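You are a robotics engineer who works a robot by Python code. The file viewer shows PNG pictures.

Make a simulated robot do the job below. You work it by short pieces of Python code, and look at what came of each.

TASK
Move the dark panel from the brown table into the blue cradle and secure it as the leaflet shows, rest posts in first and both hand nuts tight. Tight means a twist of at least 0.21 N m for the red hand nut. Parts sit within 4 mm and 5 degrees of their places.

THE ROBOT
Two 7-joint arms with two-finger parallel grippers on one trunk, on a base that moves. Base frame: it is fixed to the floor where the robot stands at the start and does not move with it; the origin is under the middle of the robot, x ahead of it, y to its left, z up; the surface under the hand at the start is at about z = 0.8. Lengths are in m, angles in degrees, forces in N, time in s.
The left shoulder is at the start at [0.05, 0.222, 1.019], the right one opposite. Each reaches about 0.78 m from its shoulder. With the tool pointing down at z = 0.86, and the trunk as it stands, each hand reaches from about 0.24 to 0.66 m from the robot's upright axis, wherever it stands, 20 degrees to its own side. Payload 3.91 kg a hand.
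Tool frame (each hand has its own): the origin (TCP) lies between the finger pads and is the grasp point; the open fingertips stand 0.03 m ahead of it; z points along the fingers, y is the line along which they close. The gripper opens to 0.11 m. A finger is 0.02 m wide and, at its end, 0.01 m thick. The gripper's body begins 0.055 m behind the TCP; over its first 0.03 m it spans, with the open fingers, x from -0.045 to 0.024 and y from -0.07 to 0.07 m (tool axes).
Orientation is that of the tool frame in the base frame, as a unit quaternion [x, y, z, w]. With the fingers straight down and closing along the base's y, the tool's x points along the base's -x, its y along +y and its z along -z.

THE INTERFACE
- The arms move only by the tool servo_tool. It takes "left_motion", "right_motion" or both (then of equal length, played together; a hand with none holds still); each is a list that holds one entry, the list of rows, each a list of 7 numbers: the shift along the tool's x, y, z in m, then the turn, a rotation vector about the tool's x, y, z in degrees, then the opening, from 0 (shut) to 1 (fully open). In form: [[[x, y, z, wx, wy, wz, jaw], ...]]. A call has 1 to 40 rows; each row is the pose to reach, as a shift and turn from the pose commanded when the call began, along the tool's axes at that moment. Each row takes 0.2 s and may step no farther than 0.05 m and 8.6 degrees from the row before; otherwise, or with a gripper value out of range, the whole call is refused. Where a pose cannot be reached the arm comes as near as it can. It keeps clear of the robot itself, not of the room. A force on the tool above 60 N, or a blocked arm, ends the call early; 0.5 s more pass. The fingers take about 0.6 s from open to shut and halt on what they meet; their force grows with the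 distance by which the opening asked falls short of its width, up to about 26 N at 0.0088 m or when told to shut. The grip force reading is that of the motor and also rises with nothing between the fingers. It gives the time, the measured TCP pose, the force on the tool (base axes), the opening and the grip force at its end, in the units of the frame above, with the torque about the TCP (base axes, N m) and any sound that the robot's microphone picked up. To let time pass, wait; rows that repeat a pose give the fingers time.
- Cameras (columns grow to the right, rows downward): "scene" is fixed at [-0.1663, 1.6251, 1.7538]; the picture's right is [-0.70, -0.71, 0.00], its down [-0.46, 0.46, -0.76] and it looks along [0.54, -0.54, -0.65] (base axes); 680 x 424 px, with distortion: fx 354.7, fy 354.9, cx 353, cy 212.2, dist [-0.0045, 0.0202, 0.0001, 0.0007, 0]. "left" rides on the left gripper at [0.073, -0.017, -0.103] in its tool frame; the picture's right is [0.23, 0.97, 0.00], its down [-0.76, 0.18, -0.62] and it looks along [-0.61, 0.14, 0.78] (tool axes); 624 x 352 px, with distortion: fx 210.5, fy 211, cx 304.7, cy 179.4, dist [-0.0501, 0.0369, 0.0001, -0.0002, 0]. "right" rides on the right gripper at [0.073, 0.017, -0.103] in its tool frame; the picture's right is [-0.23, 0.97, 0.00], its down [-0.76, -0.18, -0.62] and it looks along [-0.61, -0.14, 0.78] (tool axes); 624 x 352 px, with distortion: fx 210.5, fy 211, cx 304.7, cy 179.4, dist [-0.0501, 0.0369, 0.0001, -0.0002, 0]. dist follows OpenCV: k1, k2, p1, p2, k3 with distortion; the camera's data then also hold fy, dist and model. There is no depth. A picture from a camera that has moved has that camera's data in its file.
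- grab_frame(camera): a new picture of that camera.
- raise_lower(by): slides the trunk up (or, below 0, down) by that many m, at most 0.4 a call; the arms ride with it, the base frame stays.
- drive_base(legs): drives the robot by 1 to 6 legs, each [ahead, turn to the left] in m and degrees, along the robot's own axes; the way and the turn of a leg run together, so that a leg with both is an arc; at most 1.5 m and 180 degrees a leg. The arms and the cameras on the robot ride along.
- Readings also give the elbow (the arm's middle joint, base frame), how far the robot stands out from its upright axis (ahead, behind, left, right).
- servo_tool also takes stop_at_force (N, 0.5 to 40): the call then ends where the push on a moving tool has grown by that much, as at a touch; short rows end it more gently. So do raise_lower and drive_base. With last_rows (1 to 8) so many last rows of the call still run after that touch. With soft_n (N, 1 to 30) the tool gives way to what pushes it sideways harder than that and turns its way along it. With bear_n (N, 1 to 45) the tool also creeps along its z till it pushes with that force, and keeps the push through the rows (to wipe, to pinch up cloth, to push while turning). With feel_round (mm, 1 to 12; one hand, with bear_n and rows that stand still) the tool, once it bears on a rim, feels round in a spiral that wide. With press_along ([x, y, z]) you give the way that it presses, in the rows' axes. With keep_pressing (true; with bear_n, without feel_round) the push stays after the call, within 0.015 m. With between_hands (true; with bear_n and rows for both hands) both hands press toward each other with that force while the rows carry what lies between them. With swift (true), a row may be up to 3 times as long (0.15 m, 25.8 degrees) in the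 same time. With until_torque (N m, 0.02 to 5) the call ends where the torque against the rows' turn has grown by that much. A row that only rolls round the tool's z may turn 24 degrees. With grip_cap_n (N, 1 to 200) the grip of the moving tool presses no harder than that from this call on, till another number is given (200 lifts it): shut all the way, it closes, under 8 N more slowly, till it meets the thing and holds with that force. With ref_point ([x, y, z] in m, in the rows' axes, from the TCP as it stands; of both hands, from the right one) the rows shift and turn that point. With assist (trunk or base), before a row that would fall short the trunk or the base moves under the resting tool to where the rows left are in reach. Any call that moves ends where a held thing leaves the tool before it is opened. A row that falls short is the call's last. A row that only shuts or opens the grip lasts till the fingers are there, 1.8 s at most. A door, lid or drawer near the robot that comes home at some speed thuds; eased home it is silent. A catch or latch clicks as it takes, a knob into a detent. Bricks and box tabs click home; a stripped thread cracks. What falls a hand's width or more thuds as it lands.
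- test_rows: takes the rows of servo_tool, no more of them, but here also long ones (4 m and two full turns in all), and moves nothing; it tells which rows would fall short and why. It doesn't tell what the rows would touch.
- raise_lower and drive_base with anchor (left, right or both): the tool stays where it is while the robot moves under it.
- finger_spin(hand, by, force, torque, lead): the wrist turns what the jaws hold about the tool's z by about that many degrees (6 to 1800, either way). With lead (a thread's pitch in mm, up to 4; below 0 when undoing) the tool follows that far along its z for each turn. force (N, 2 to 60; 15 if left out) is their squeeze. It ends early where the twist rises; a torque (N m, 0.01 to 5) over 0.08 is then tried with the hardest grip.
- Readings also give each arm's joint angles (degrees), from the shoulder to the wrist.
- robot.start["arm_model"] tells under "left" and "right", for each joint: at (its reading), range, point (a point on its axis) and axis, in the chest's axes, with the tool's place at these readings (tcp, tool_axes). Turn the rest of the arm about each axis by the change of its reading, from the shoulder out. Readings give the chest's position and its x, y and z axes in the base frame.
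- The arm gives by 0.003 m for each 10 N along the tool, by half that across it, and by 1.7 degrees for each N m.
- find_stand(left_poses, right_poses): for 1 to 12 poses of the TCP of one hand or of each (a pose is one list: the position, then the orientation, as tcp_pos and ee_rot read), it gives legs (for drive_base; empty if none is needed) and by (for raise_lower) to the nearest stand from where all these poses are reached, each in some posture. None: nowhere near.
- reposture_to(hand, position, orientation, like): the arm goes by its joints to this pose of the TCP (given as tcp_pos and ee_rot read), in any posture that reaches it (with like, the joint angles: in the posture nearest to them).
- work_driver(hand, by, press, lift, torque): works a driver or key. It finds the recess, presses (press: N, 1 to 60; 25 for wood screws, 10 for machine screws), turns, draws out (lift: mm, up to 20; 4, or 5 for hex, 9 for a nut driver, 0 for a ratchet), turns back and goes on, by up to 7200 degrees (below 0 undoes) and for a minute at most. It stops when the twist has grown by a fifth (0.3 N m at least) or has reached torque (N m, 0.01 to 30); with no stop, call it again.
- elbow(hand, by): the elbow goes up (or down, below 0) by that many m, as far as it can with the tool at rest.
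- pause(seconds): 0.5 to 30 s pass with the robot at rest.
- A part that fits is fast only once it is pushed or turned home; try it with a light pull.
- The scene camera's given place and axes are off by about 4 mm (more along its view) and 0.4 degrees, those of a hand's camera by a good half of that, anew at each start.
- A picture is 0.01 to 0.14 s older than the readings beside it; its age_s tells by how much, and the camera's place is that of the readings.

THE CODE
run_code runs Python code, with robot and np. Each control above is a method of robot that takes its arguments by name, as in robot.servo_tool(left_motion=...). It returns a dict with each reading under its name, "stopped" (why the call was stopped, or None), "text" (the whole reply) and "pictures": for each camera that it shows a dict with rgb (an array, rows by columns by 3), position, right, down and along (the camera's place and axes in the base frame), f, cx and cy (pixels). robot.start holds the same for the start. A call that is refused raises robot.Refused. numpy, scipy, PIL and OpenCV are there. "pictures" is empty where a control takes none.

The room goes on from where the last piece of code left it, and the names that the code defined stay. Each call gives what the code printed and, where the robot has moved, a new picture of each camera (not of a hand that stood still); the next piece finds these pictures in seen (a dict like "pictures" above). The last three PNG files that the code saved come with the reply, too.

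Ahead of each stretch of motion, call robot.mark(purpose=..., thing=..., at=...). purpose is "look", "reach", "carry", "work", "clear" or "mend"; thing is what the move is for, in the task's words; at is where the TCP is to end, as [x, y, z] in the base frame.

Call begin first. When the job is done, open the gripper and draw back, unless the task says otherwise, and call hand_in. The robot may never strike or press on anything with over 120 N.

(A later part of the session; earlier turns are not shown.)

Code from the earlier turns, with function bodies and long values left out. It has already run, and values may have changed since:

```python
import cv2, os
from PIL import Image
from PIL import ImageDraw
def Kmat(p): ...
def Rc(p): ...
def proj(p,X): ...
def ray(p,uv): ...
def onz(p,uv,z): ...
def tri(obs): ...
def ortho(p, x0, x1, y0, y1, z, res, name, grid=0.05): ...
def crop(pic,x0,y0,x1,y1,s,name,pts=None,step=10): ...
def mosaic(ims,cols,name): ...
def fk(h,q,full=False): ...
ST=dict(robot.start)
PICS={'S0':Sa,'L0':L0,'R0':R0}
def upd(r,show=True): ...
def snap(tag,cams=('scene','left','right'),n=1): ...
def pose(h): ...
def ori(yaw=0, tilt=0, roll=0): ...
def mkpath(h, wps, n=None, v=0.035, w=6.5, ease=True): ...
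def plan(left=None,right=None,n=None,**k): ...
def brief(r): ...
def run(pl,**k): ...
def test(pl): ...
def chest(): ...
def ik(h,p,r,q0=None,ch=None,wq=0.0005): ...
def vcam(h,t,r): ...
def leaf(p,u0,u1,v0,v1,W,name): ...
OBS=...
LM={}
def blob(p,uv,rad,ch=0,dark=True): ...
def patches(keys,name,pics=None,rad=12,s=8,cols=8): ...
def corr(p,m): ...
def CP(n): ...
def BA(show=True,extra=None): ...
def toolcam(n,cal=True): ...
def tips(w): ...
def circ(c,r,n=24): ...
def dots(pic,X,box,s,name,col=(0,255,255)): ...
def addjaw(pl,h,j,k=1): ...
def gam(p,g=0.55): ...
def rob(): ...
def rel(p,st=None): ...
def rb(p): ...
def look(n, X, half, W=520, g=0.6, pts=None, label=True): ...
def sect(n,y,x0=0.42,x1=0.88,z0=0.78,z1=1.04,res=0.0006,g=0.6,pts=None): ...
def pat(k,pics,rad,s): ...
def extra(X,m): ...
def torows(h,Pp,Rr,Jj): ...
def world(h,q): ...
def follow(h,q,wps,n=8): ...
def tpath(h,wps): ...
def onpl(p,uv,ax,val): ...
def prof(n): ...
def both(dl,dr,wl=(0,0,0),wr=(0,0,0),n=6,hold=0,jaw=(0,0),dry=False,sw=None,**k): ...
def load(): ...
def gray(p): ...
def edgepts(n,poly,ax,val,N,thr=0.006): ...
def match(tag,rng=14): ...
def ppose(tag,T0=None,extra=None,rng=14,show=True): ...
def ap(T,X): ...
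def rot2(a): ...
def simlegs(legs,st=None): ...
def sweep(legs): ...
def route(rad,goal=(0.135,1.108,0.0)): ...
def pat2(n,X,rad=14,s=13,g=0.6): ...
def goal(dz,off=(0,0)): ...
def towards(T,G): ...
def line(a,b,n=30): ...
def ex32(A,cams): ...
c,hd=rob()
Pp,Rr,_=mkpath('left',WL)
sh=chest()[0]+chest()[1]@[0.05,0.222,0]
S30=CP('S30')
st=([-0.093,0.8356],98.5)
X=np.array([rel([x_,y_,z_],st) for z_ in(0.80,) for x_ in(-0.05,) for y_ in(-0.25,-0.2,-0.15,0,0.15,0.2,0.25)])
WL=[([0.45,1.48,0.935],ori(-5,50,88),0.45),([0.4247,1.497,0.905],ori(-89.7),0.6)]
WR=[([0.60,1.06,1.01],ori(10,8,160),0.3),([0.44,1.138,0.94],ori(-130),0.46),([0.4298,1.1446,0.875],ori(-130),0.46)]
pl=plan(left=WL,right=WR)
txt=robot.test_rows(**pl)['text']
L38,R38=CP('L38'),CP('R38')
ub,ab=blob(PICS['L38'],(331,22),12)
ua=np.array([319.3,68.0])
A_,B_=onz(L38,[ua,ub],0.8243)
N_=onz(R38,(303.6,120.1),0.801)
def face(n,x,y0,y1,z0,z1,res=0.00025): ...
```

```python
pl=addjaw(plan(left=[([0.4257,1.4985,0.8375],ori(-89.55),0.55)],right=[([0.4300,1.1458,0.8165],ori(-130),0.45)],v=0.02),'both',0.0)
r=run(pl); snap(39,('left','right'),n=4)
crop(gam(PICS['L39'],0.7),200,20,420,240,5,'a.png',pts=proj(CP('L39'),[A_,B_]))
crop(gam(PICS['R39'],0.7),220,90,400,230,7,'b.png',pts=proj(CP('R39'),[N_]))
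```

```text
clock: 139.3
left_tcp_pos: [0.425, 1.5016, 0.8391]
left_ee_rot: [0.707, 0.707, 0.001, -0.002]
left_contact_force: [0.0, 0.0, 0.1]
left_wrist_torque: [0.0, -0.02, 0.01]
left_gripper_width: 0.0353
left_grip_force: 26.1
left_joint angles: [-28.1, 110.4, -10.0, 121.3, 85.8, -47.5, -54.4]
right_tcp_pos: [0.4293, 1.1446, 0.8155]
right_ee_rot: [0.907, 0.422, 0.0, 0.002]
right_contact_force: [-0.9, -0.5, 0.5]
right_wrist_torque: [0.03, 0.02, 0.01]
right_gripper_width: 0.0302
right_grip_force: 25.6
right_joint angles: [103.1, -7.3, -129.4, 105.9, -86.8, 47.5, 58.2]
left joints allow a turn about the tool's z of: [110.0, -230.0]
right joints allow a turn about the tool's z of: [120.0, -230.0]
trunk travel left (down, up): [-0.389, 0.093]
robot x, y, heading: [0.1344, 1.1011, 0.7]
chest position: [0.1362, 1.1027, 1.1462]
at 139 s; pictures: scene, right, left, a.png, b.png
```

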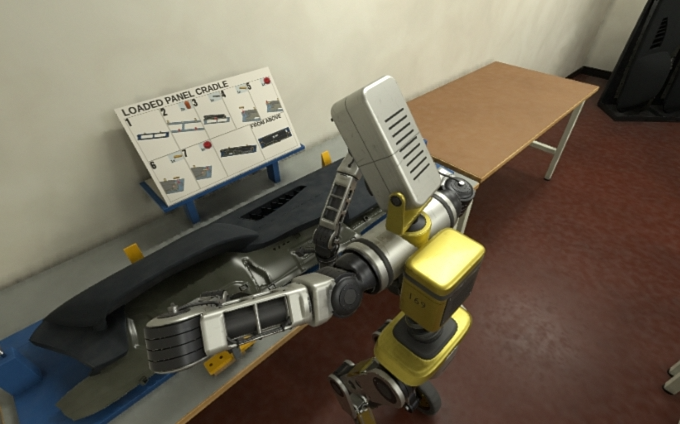

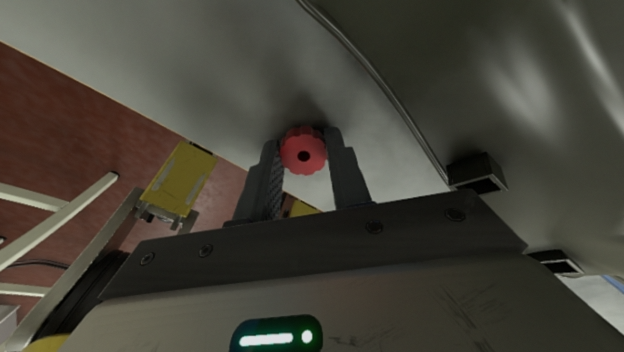

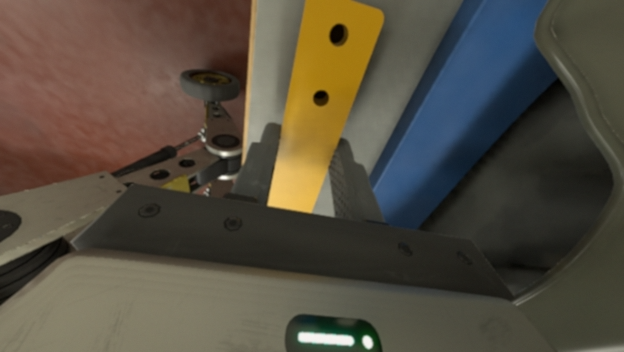

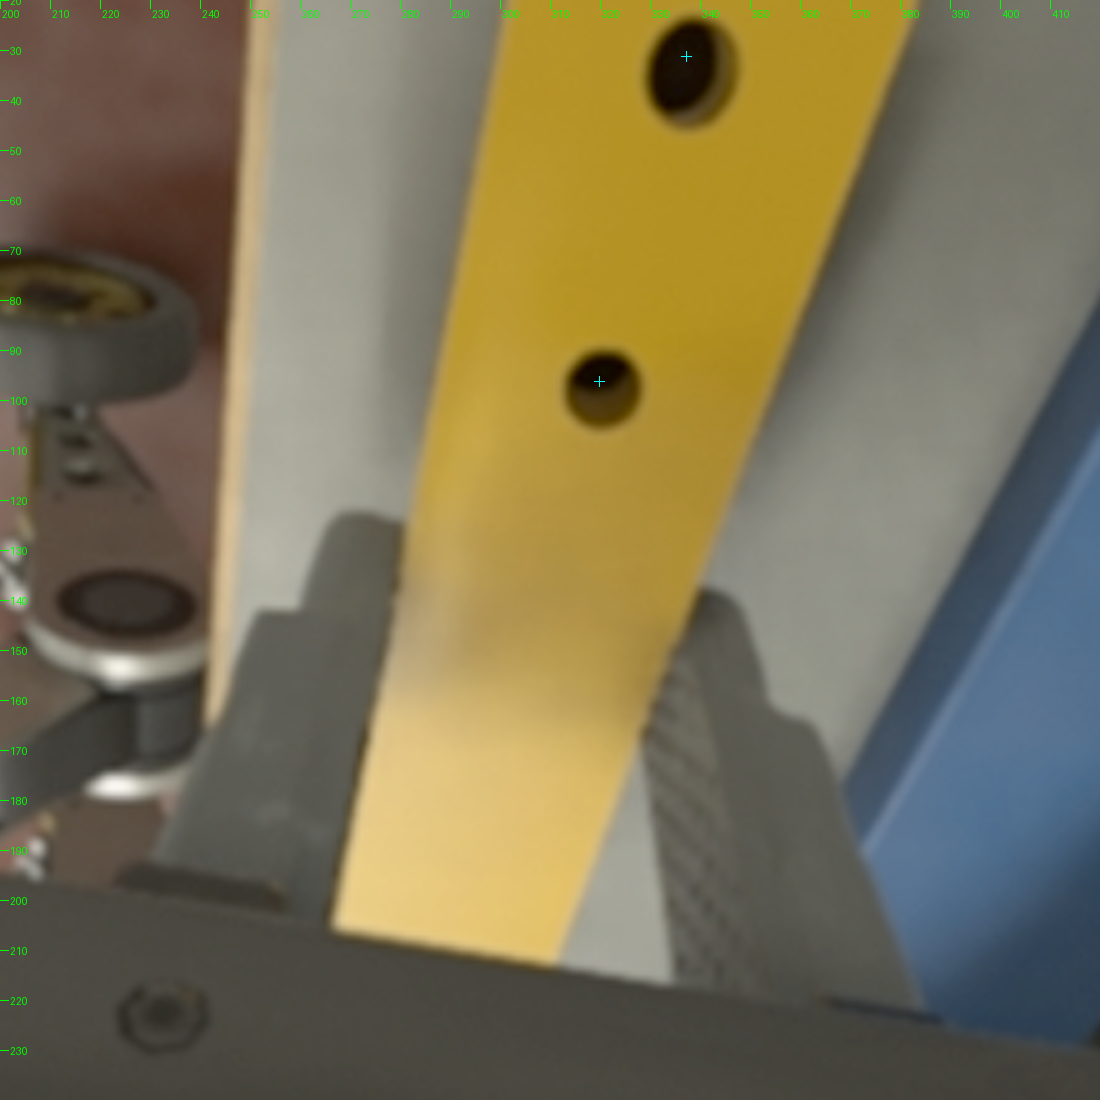

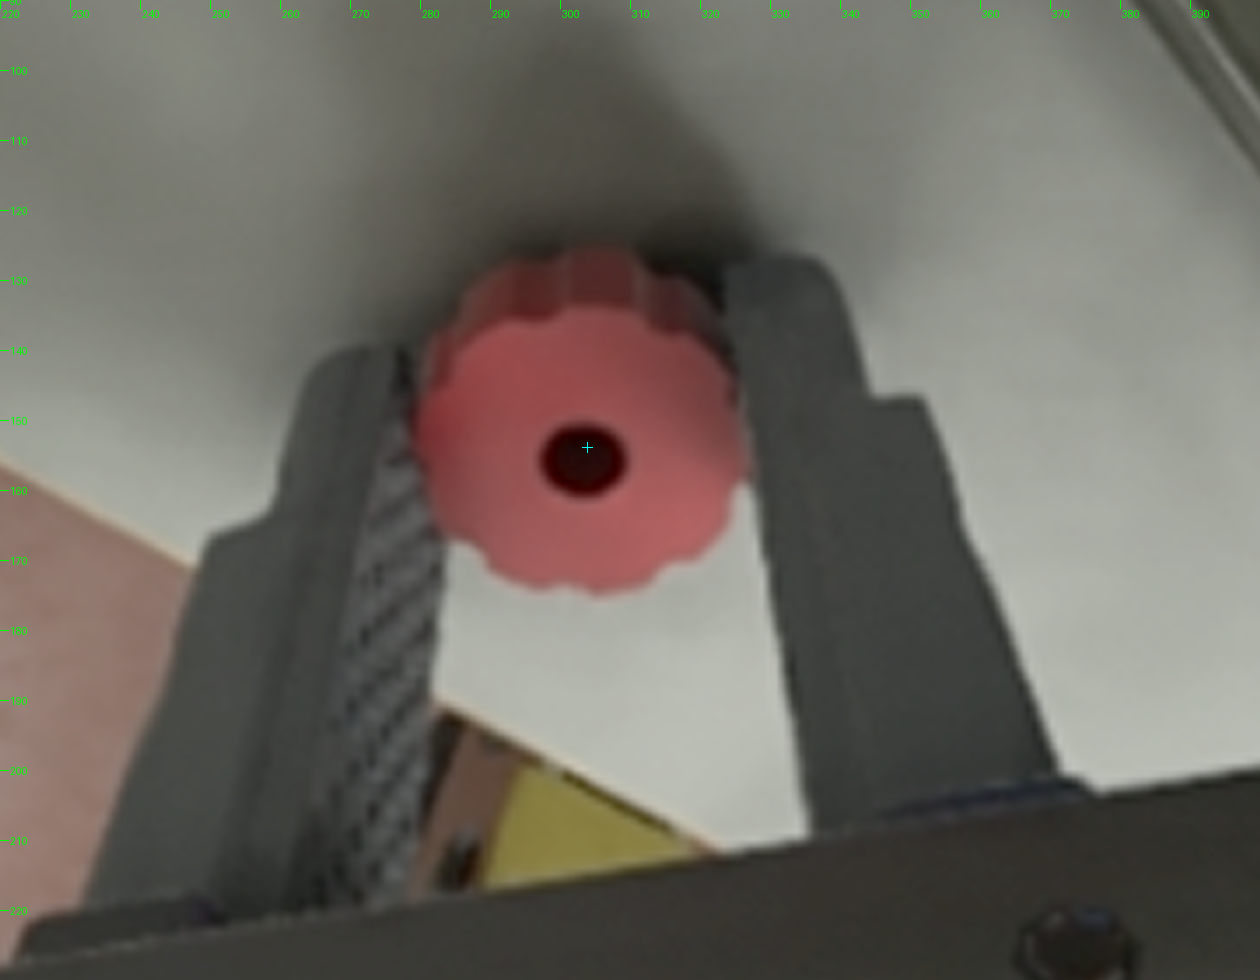

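```python
tl,rl=pose('left'); tr_,rr_=pose('right'); c,hd=rob()
pl=plan(left=[(tl+[0,0,0.07],None,None),(rel([0.335,0.26,1.08]),ori(hd-70),None)],right=[(tr_+[0,0,0.07],None,None),(rel([0.335,-0.13,1.08]),ori(hd-160),None)]); test(pl)
robot.mark(purpose='carry',thing='left clamp',at=[0.728,1.871,0.942])
r=run(pl); snap(40,('left','right'),n=2)
print(ST['left_elbow'],ST['right_elbow'],ST['stands out'])
print(np.linalg.norm(np.array(ST['left_elbow'])[:2]-c[:2]),np.linalg.norm(np.array(ST['right_elbow'])[:2]-c[:2]))
if not r['stopped'] and r['left_gripper_width']>0.03 and r['right_gripper_width']>0.025:
    r=upd(robot.drive_base(legs=[[0,90.3]]),False); brief(r); snap(41,n=3)
```

```text
every row is in reach
clock: 142.2
left_tcp_pos: [0.4694, 1.3669, 1.0813]
left_ee_rot: [0.566, 0.824, -0.002, -0.001]
left_contact_force: [0.4, -0.3, -1.4]
left_wrist_torque: [-0.02, -0.04, -0.04]
left_gripper_width: 0.0353
left_grip_force: 26.2
left_joint angles: [-14.4, 133.0, 24.6, 122.6, 128.9, -72.8, -28.4]
right_tcp_pos: [0.4723, 0.9758, 1.0812]
right_ee_rot: [0.983, 0.185, -0.002, -0.003]
right_contact_force: [0.2, 0.9, 0.2]
right_wrist_torque: [0.01, 0.0, 0.02]
right_gripper_width: 0.0302
right_grip_force: 25.7
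right_joint angles: [135.7, 39.0, -115.1, 120.8, -56.6, 78.8, 50.2]
left joints allow a turn about the tool's z of: [150.0, -210.0]
right joints allow a turn about the tool's z of: [140.0, -230.0]
trunk travel left (down, up): [-0.389, 0.093]
robot x, y, heading: [0.1344, 1.1011, 0.7]
chest position: [0.1362, 1.1029, 1.1467]
[0.2488, 1.5384, 1.3445] [0.3693, 0.7113, 1.3155] [0.435, 0.293, 0.508, 0.463]
0.4500147219814036 0.45555413509263637
clock: 146.4
left_tcp_pos: [-0.1328, 1.4321, 1.0816]
left_ee_rot: [-0.188, 0.982, -0.002, 0.002]
left_contact_force: [-0.4, 0.3, -1.1]
left_wrist_torque: [0.01, 0.01, -0.02]
left_gripper_width: 0.0353
left_grip_force: 25.9
left_joint angles: [-14.3, 132.9, 24.5, 122.7, 128.8, -72.7, -28.5]
right_tcp_pos: [0.2572, 1.4404, 1.0801]
right_ee_rot: [0.563, 0.827, -0.004, 0.0]
right_contact_force: [-0.1, 0.0, -0.7]
right_wrist_torque: [0.0, 0.04, 0.01]
right_gripper_width: 0.0302
right_grip_force: 25.6
right_joint angles: [135.6, 38.7, -115.1, 120.8, -56.6, 78.8, 50.8]
trunk travel left (down, up): [-0.389, 0.093]
robot x, y, heading: [0.1292, 1.1029, 91.6]
chest position: [0.1362, 1.1027, 1.1466]
at 146 s; pictures: scene, right, left
```

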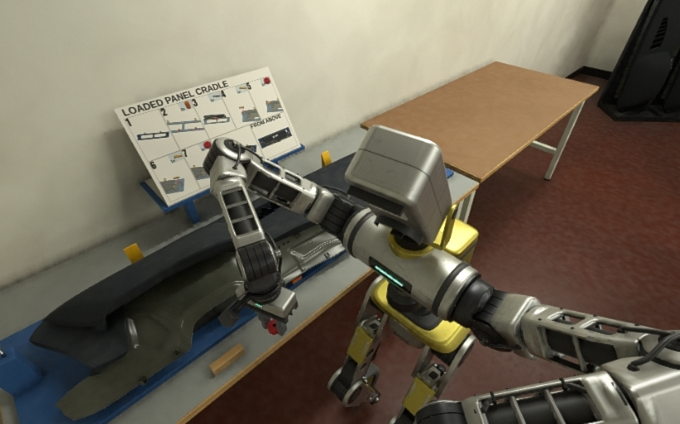

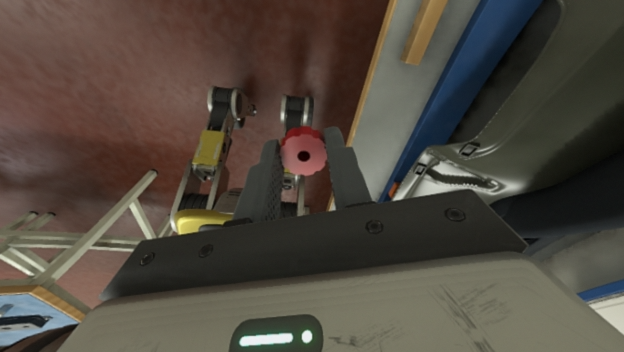

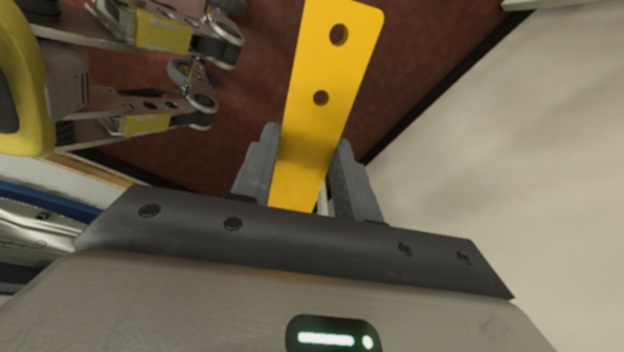

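```python
r=upd(robot.drive_base(legs=[[0.39,0],[0.035,-108]]),False); brief(r); snap(42,n=3)
WL=[([0.68,1.84,1.05],ori(-89.7),None),([0.728,1.869,1.01],ori(-89.7),None)]
pl=plan(left=WL); test(pl)
print(tpath('left',[(w[0],w[1],0) for w in WL]+[([0.728,1.872,0.935],ori(-89.7),0)]))
print(follow('left',np.array(ST['left_joint angles']),[(w[0],w[1]) for w in WL]))
```

```text
clock: 153.6
left_tcp_pos: [0.5511, 1.6566, 1.0816]
left_ee_rot: [0.693, 0.721, -0.003, 0.0]
left_contact_force: [-0.6, 0.8, -1.5]
left_wrist_torque: [0.0, 0.05, 0.01]
left_gripper_width: 0.0353
left_grip_force: 26.0
left_joint angles: [-14.2, 132.8, 24.5, 122.7, 128.8, -72.7, -28.5]
right_tcp_pos: [0.4293, 1.2846, 1.0808]
right_ee_rot: [1.0, 0.019, -0.002, -0.004]
right_contact_force: [-0.2, 0.1, 0.1]
right_wrist_torque: [0.02, -0.02, -0.01]
right_gripper_width: 0.0302
right_grip_force: 26.4
right_joint angles: [135.6, 38.9, -115.1, 120.9, -56.6, 78.9, 50.8]
trunk travel left (down, up): [-0.389, 0.093]
robot x, y, heading: [0.1472, 1.5107, -17.7]
chest position: [0.1509, 1.5094, 1.1464]
every row is in reach
every row is in reach
   -> [-19.8 118.   12.1  89.2 116.7 -81.3 -67. ] 0.0 0.0 elbow [0.41 1.93 1.27]
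   -> [-37.5 121.   17.6  73.6 120.9 -75.9 -77.5] 0.0 0.0 elbow [0.45 1.91 1.26]
[-37.5 121.   17.6  73.6 120.9 -75.9 -77.5]
at 154 s; pictures: scene, right, left
```

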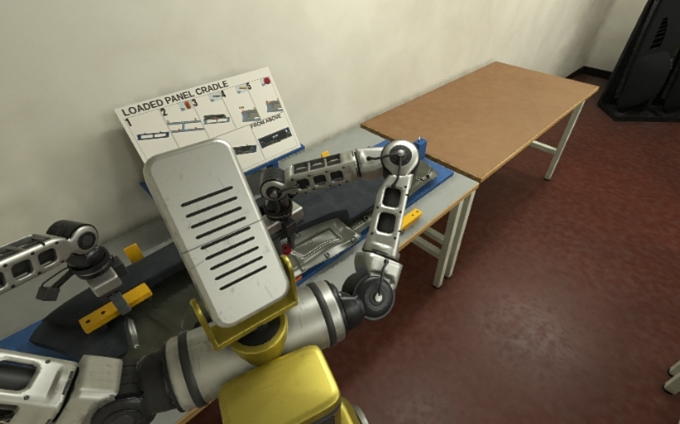

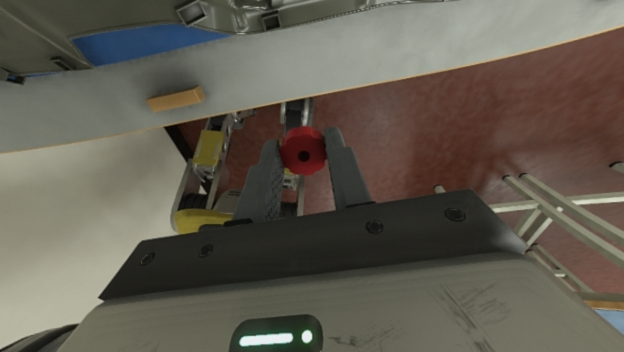

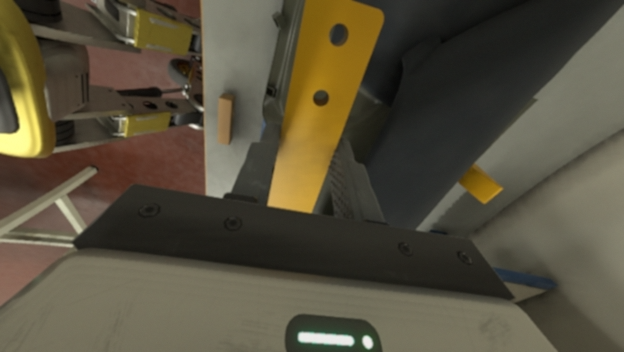

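```python
pl=plan(left=[([0.62,1.79,1.06],ori(-89.7),None),([0.678,1.882,1.005],ori(-89.7),None)])
r=run(pl); snap(43,('left','scene'),n=6)
crop(gam(PICS['L43'],0.7),330,10,480,140,9,'a.png',pts=proj(CP('L43'),[LM['stL'],LM['dwL']]),step=5)
print(ST['left_elbow'])
```

```text
clock: 155.9
left_tcp_pos: [0.6792, 1.8832, 1.0048]
left_ee_rot: [0.704, 0.711, 0.0, -0.001]
left_contact_force: [0.1, 0.1, -0.6]
left_wrist_torque: [-0.01, -0.01, 0.01]
left_gripper_width: 0.0353
left_grip_force: 25.6
left_joint angles: [-20.3, 111.1, 8.5, 87.0, 110.8, -79.0, -71.4]
right_tcp_pos: [0.4292, 1.2847, 1.0809]
right_ee_rot: [1.0, 0.02, -0.002, -0.003]
right_contact_force: [-0.1, 0.4, -0.8]
right_wrist_torque: [0.01, 0.02, -0.01]
right_gripper_width: 0.0302
right_grip_force: 25.9
right_joint angles: [135.7, 38.9, -115.1, 120.9, -56.6, 78.9, 50.8]
left joints allow a turn about the tool's z of: [100.0, -270.0]
trunk travel left (down, up): [-0.389, 0.093]
robot x, y, heading: [0.1473, 1.5107, -17.7]
chest position: [0.1508, 1.5095, 1.1464]
[0.4055, 1.9529, 1.2421]
at 156 s; pictures: scene, left, a.png
```

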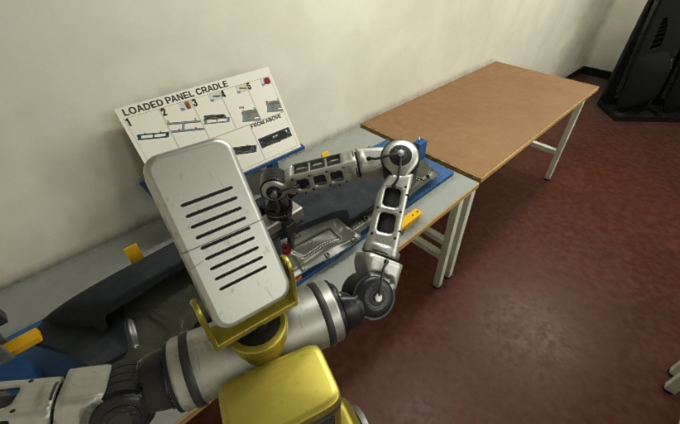

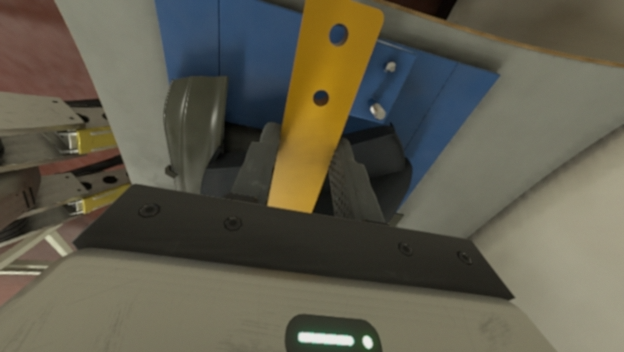

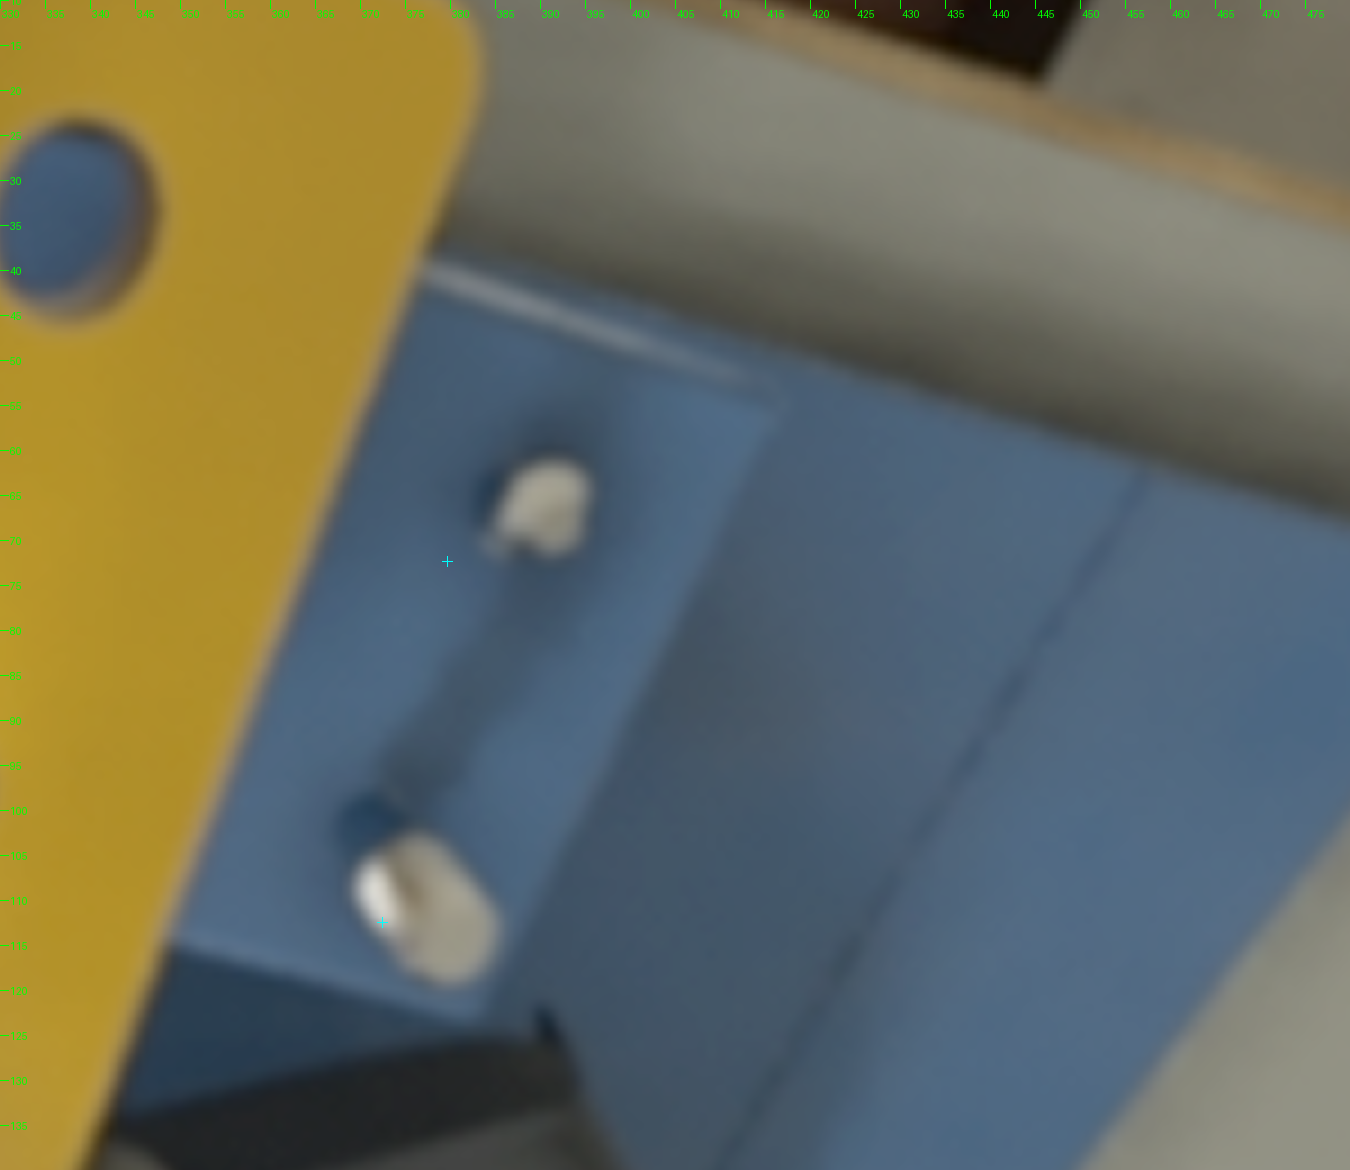

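```python
snap('43b',('left',),4)
Image.fromarray(PICS['L43b']['rgb']).resize((1248,704),Image.LANCZOS).save('a.png')
crop(PICS['L43b'],290,10,440,150,7,'b.png')
for k,uv in (('stL',(380.3,113.7)),('dwL',(391,66))):
    o=dict(OBS[k]); o['L43']=uv
    print(k,tri([(CP(n),v) for n,v in o.items()]))
p=CP('L43')
for z in (0.905,0.91,0.915,0.92):
    print(z,onz(p,[(371.5,102.5),(387,66),(417.5,55),(383.5,123.5)],z).round(4).tolist(), onz(p,(380.3,113.7),z+.034),onz(p,(391,66),z+.016))
print(tri([(p,(383.5,123.5)),(CP('S0'),(11.3,346.3))]))
print(p['position'])
```

```text
stL (array([0.7298, 1.9089, 0.9448]), [array([-0.6, -0.3]), array([-0.1, -0.4]), array([-0.6,  0.6]), array([-5.7, -3.8])])
dwL (array([0.7316, 1.9395, 0.9274]), [array([-0.7,  0.7]), array([-0. ,  0.2]), array([-2.7, -1.8])])
0.905 [[0.7401, 1.9037, 0.905], [0.7397, 1.9361, 0.905], [0.7606, 1.95, 0.905], [0.761, 1.8872, 0.905]] [0.7381 1.9056 0.939 ] [0.7367 1.9383 0.921 ]
0.91 [[0.7382, 1.905, 0.91], [0.7378, 1.9366, 0.91], [0.7582, 1.9501, 0.91], [0.7586, 1.8888, 0.91]] [0.7359 1.907  0.944 ] [0.7348 1.9388 0.926 ]
0.915 [[0.7363, 1.9062, 0.915], [0.7359, 1.937, 0.915], [0.7558, 1.9502, 0.915], [0.7562, 1.8905, 0.915]] [0.7337 1.9085 0.949 ] [0.7328 1.9392 0.931 ]
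0.92 [[0.7344, 1.9075, 0.92], [0.734, 1.9375, 0.92], [0.7534, 1.9503, 0.92], [0.7538, 1.8922, 0.92]] [0.7315 1.9099 0.954 ] [0.7308 1.9396 0.936 ]
(array([0.7555, 1.891 , 0.9152]), [array([-0.3, -0.6]), array([ 0.1, -0.3])])
[0.6637 1.954  1.1067]
at 156 s; pictures: a.png, b.png
```

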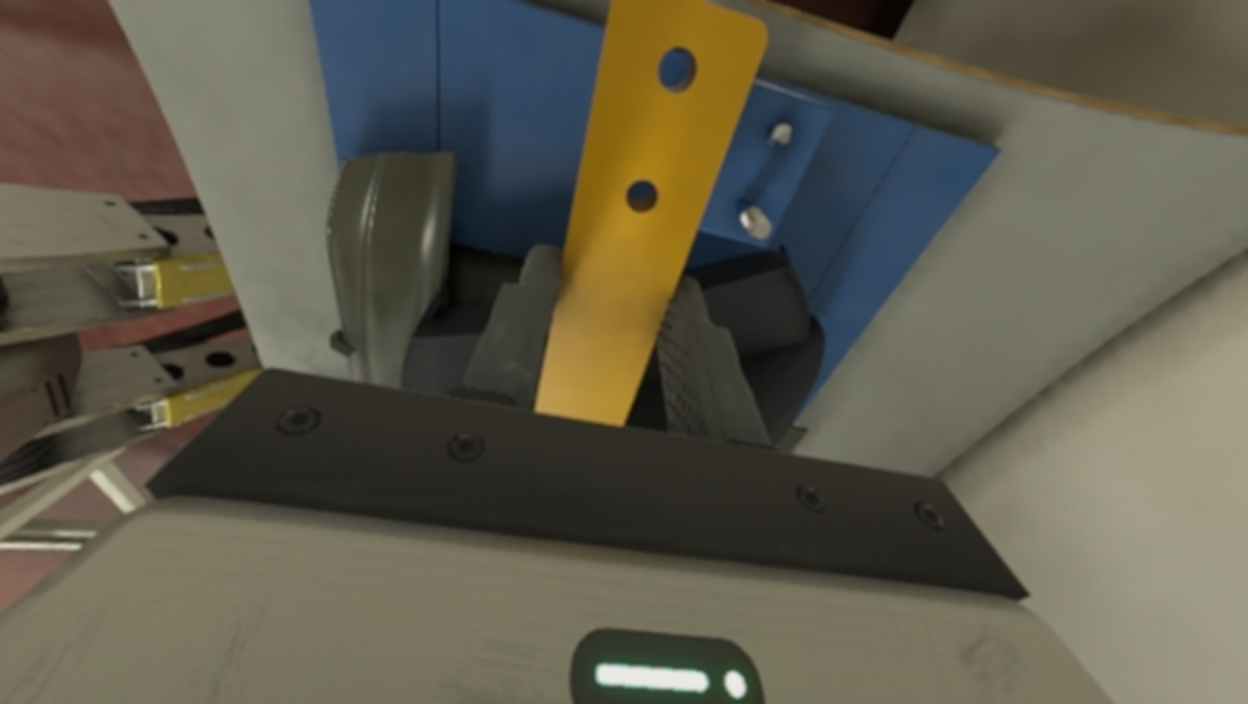

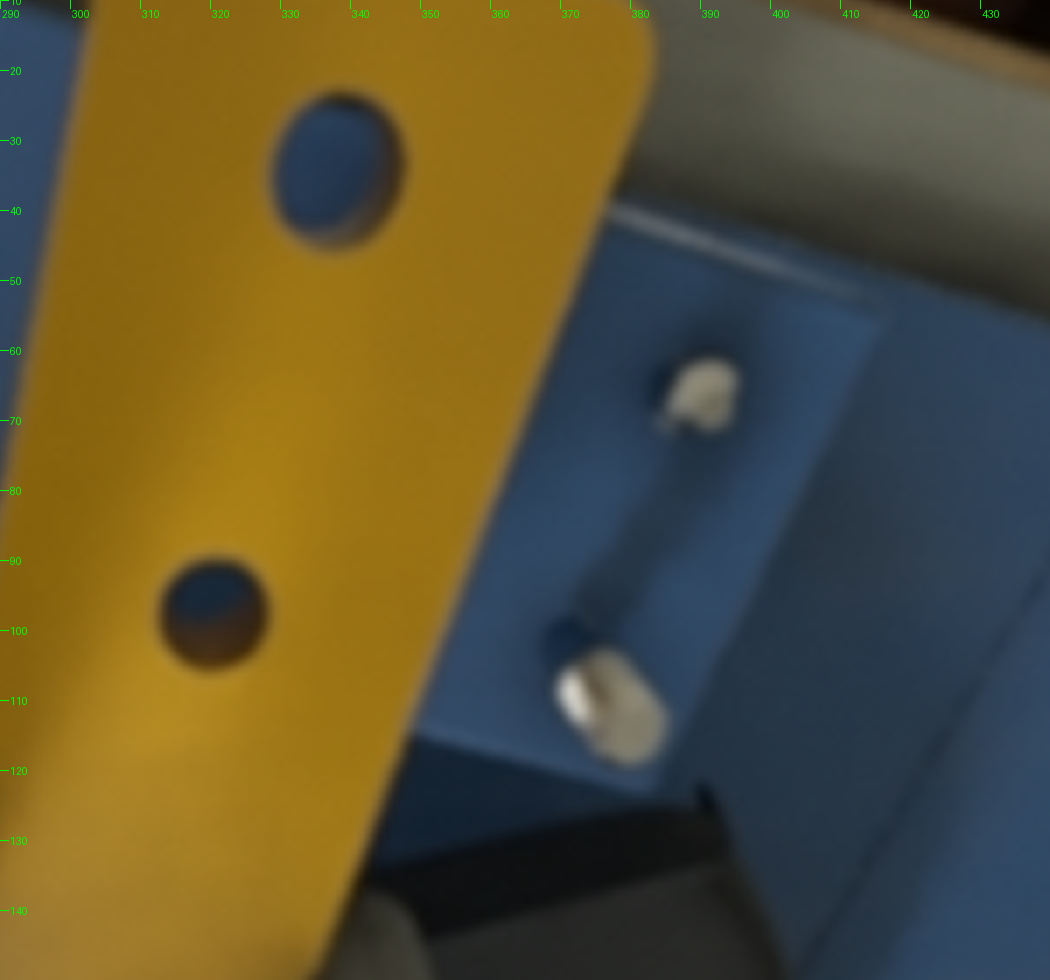

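```python
p=CP('L43'); p['rgb']=PICS['L43b']['rgb']
def cyl(x,y,z0,z1,r): return np.vstack([circ(np.array([x,y,z0]),r),circ(np.array([x,y,z1]),r)])
q=dict(p); q['rgb']=(255*(p['rgb']/255.)**0.6).astype(np.uint8)
X=np.vstack([cyl(0.736,1.9067,0.915,0.945,0.0038),cyl(0.7355,1.9372,0.915,0.925,0.0038)])
dots(q,X,np.array([345,40,425,130]),11,'a.png')
crop(q,345,40,425,130,11,'b.png')
tc=toolcam('L43')
for z in (0.0125,0.0145,0.0165): print(z,onz(tc,[(320.6,97.7),(338.3,34.5)],z).round(4).tolist())
```

```text
0.0125 [[0.0369, 0.0008, 0.0125], [0.0659, 0.0008, 0.0125]]
0.0145 [[0.0363, 0.0011, 0.0145], [0.0659, 0.0011, 0.0145]]
0.0165 [[0.0357, 0.0014, 0.0165], [0.0658, 0.0014, 0.0165]]
at 156 s; pictures: a.png, b.png
```

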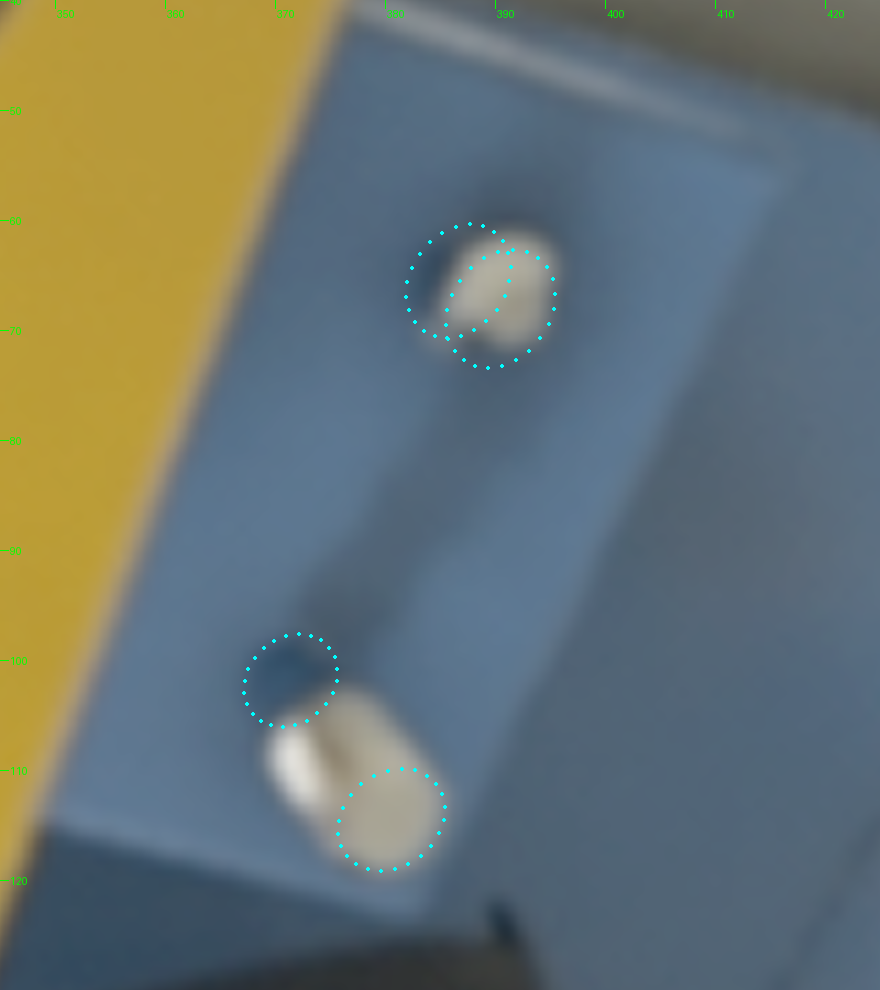

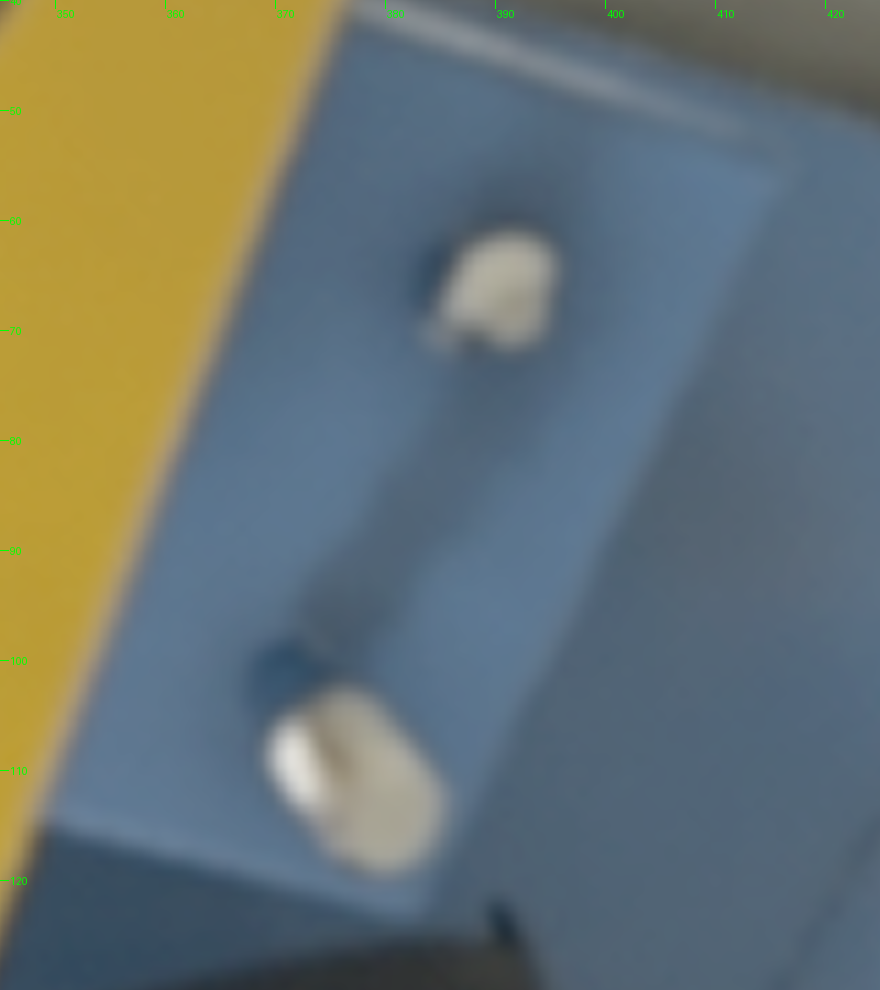

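```python
p=CP('L43'); P,Rl=pose('left')
H=onz(p,[(320.6,97.7),(338.3,34.5)],P[2]-0.0155); print(H,P,Rl.as_matrix().round(4))
st=np.array([0.7357,1.9068]); d=st-H[0,:2]; print(d)
tgt=np.r_[P[:2]+d,0.984]
robot.mark(purpose='carry',thing='left clamp',at=[float(tgt[0]),float(tgt[1]),0.944])
pl=plan(left=[(np.r_[P[:2]+0.8*d,0.997],ori(-89.6),None),(tgt,ori(-89.6),None)])
print(len(pl['left_motion'][0])); test(pl)
```

```text
[[0.68   1.9202 0.9893]
 [0.6797 1.95   0.9893]] [0.6792 1.8832 1.0048] [[-0.0099  1.     -0.0014]
 [ 1.      0.0099  0.0014]
 [ 0.0014 -0.0014 -1.    ]]
[ 0.0557 -0.0134]
4
every row is in reach
at 156 s; pictures: scene
```

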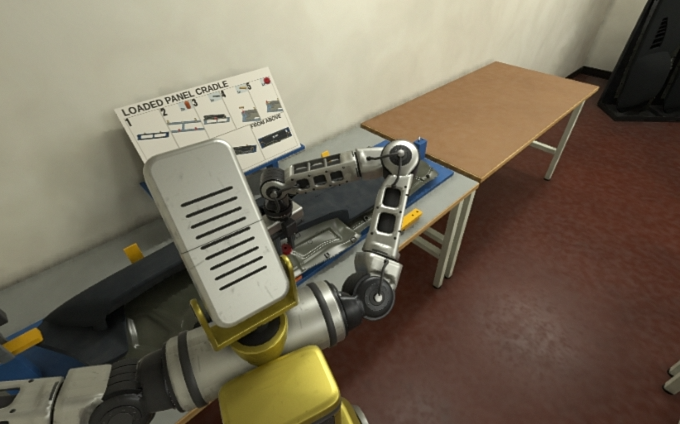

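```python
pl=plan(left=[(np.r_[P[:2]+0.8*d,0.997],ori(-89.5),None),(tgt,ori(-89.5),None)],n=5)
r=run(pl); snap(44,('left','scene'),3)
p=CP('L44'); print(pose('left')[0])
X=np.vstack([circ([0.7357,1.9068,0.946],0.004),circ([0.7354,1.9368,0.926],0.0038),circ([0.7354,1.9368,0.931],0.0005,4)])
dots(gam(p),X,np.array([290,10,380,120]),8,'a.png')
crop(gam(p),290,10,380,120,8,'b.png')
```

```text
clock: 157.4
left_tcp_pos: [0.7342, 1.868, 0.9842]
left_ee_rot: [0.707, 0.708, -0.001, 0.001]
left_contact_force: [0.0, 0.5, -0.8]
left_wrist_torque: [0.0, -0.01, 0.01]
left_gripper_width: 0.0353
left_grip_force: 26.0
left_joint angles: [-43.2, 120.6, 20.1, 72.4, 120.6, -72.9, -77.9]
right_tcp_pos: [0.4291, 1.2847, 1.0809]
right_ee_rot: [1.0, 0.02, -0.002, -0.003]
right_contact_force: [0.2, -0.2, -0.9]
right_wrist_torque: [0.0, -0.01, 0.05]
right_gripper_width: 0.0302
right_grip_force: 25.5
right_joint angles: [135.7, 38.9, -115.1, 120.9, -56.6, 78.9, 50.8]
left joints allow a turn about the tool's z of: [90.0, -270.0]
trunk travel left (down, up): [-0.389, 0.093]
robot x, y, heading: [0.1473, 1.5107, -17.7]
chest position: [0.1507, 1.5095, 1.1464]
[0.7342 1.868  0.9842]
at 157 s; pictures: scene, left, a.png, b.png
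```

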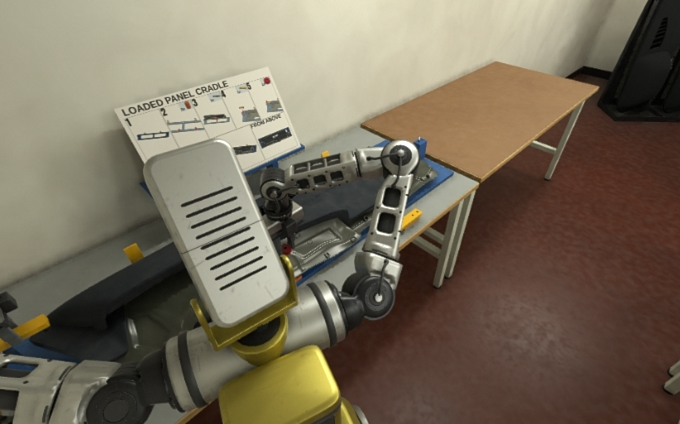

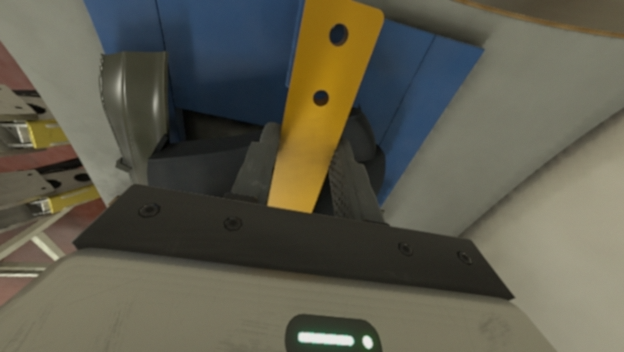

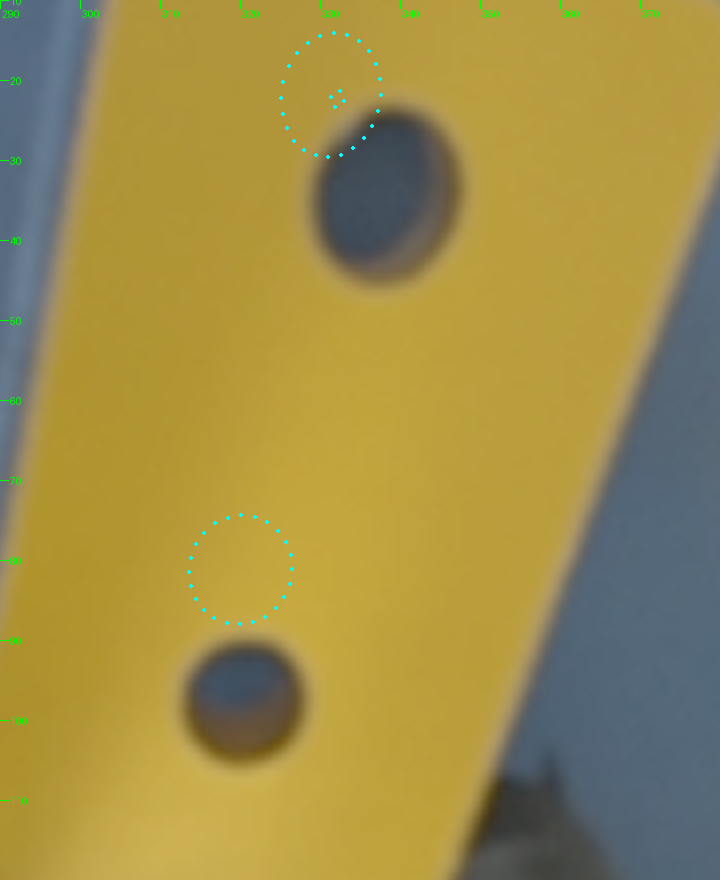

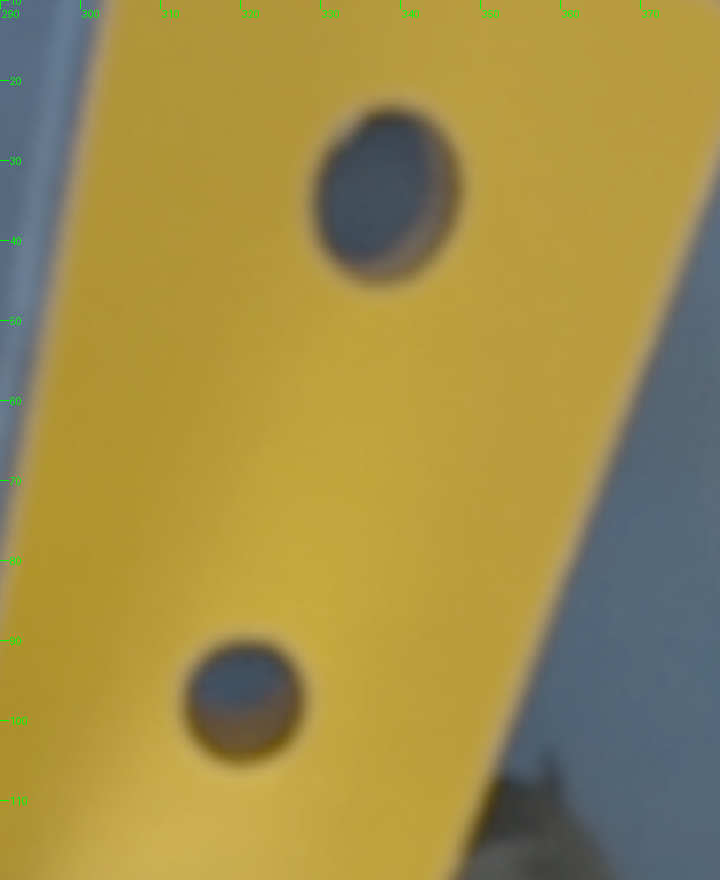

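```python
p=CP('L44'); p3=CP('L43'); p3['rgb']=PICS['L43b']['rgb']
def box(cx,cy,hx,y0,y1,z,n=25):
    t=np.linspace(0,1,n)
    c=np.array([[cx-hx,y0],[cx+hx,y0],[cx+hx,y1],[cx-hx,y1],[cx-hx,y0]])
    return np.vstack([np.c_[np.outer(1-t,c[i])+np.outer(t,c[i+1]),np.full(n,z)] for i in range(4)])
X=box(0.7357,0,0.020,1.8905,1.9502,0.915)
dots(gam(p),X,np.array([265,0,345,110]),8,'a.png')
# match features
g3=cv2.cvtColor(p3['rgb'],cv2.COLOR_RGB2GRAY); g4=cv2.cvtColor(p['rgb'],cv2.COLOR_RGB2GRAY)
a=crop(gam(p3),480,55,520,95,12,None); b=crop(gam(p),463,28,503,68,12,None)
c=crop(gam(p3),205,60,245,100,12,None); e=crop(gam(p),145,35,185,75,12,None)
im=Image.new('RGB',(960,960)); im.paste(a,(0,0)); im.paste(b,(480,0)); im.paste(c,(0,480)); im.paste(e,(480,480)); im.save('b.png')
```

```text
at 157 s; pictures: a.png, b.png
```

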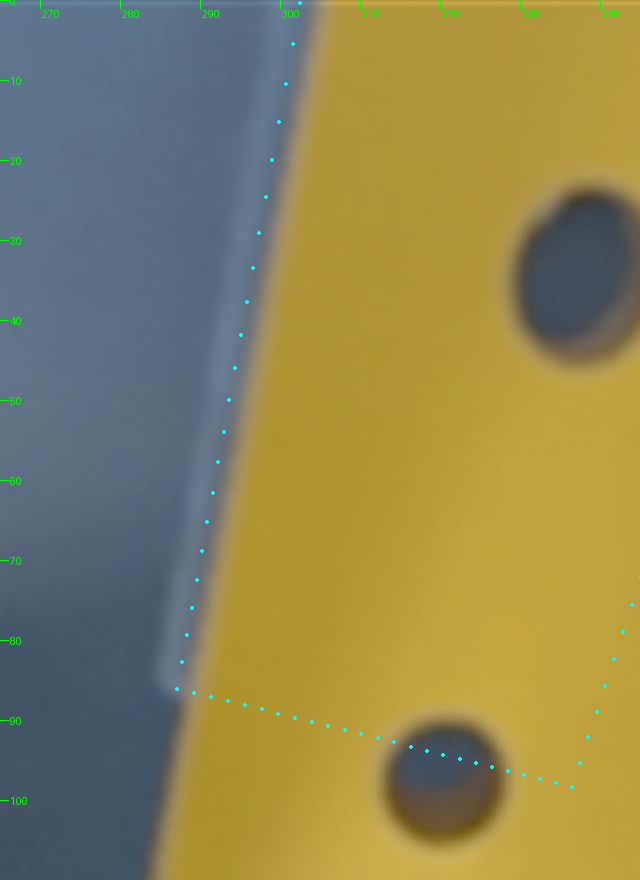

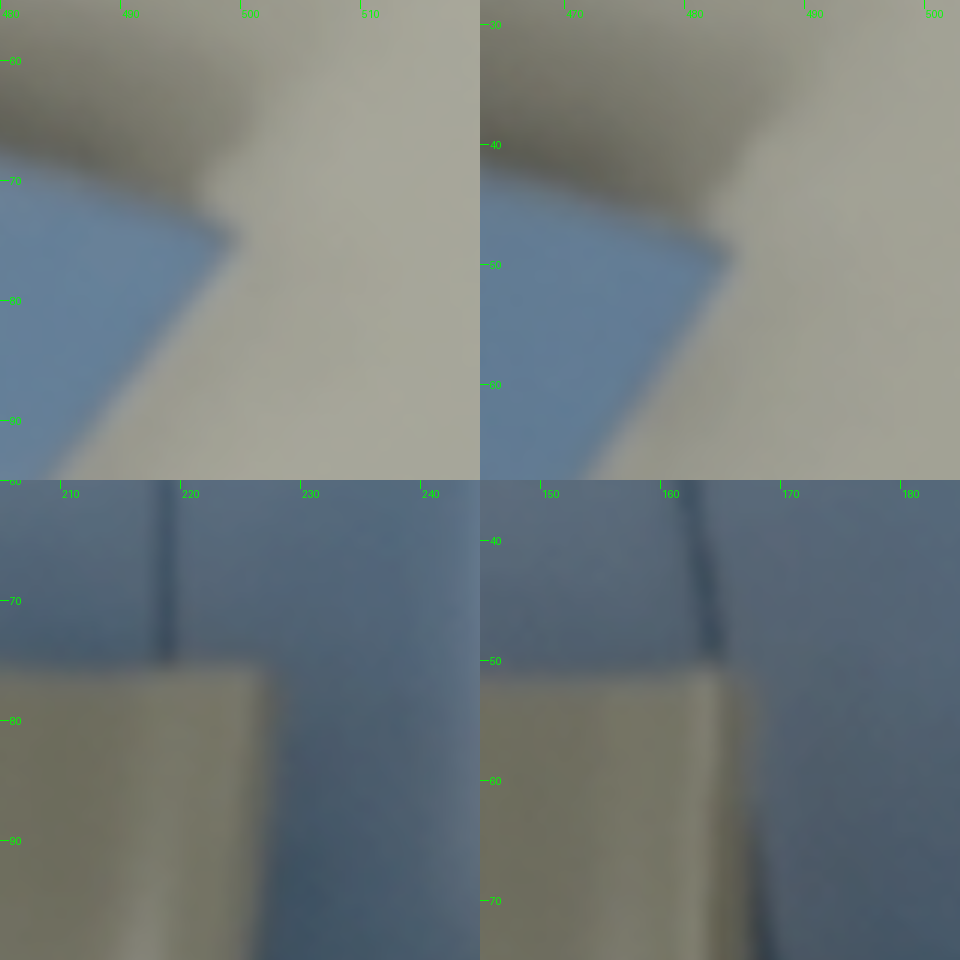

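```python
print(onz(p3,(500.5,74.5),0.80),onz(p,(484.8,49),0.80))
print(tri([(p3,(228,75.3)),(p,(167.5,50.8))]))
print(onz(p3,(218.8,65),0.80),onz(p,(162.8,40),0.80))
P,Rl=pose('left'); print(onz(p,[(320.6,97.7),(338.3,34.5)],P[2]-0.0155))
print(onz(p,(334,27.2),0.926),onz(p,(284.6,86.6),0.914))
print(onz(p3,[(395.7,66),(391.5,71.7),(391,61.2)],0.926))
```

```text
[0.9303 1.9534 0.8   ] [0.9301 1.9523 0.8   ]
(array([0.5847, 1.8728, 0.8305]), [array([-0.1,  0.3]), array([ 0. , -0.4])])
[0.5639 1.8743 0.8   ] [0.5652 1.8745 0.8   ]
[[0.7356 1.9039 0.9687]
 [0.7355 1.9336 0.9687]]
[0.7378 1.9347 0.926 ] [0.7138 1.8894 0.914 ]
[[0.7383 1.9397 0.926 ]
 [0.7371 1.9352 0.926 ]
 [0.7332 1.9418 0.926 ]]
at 157 s; pictures: none, as the robot has not moved
```

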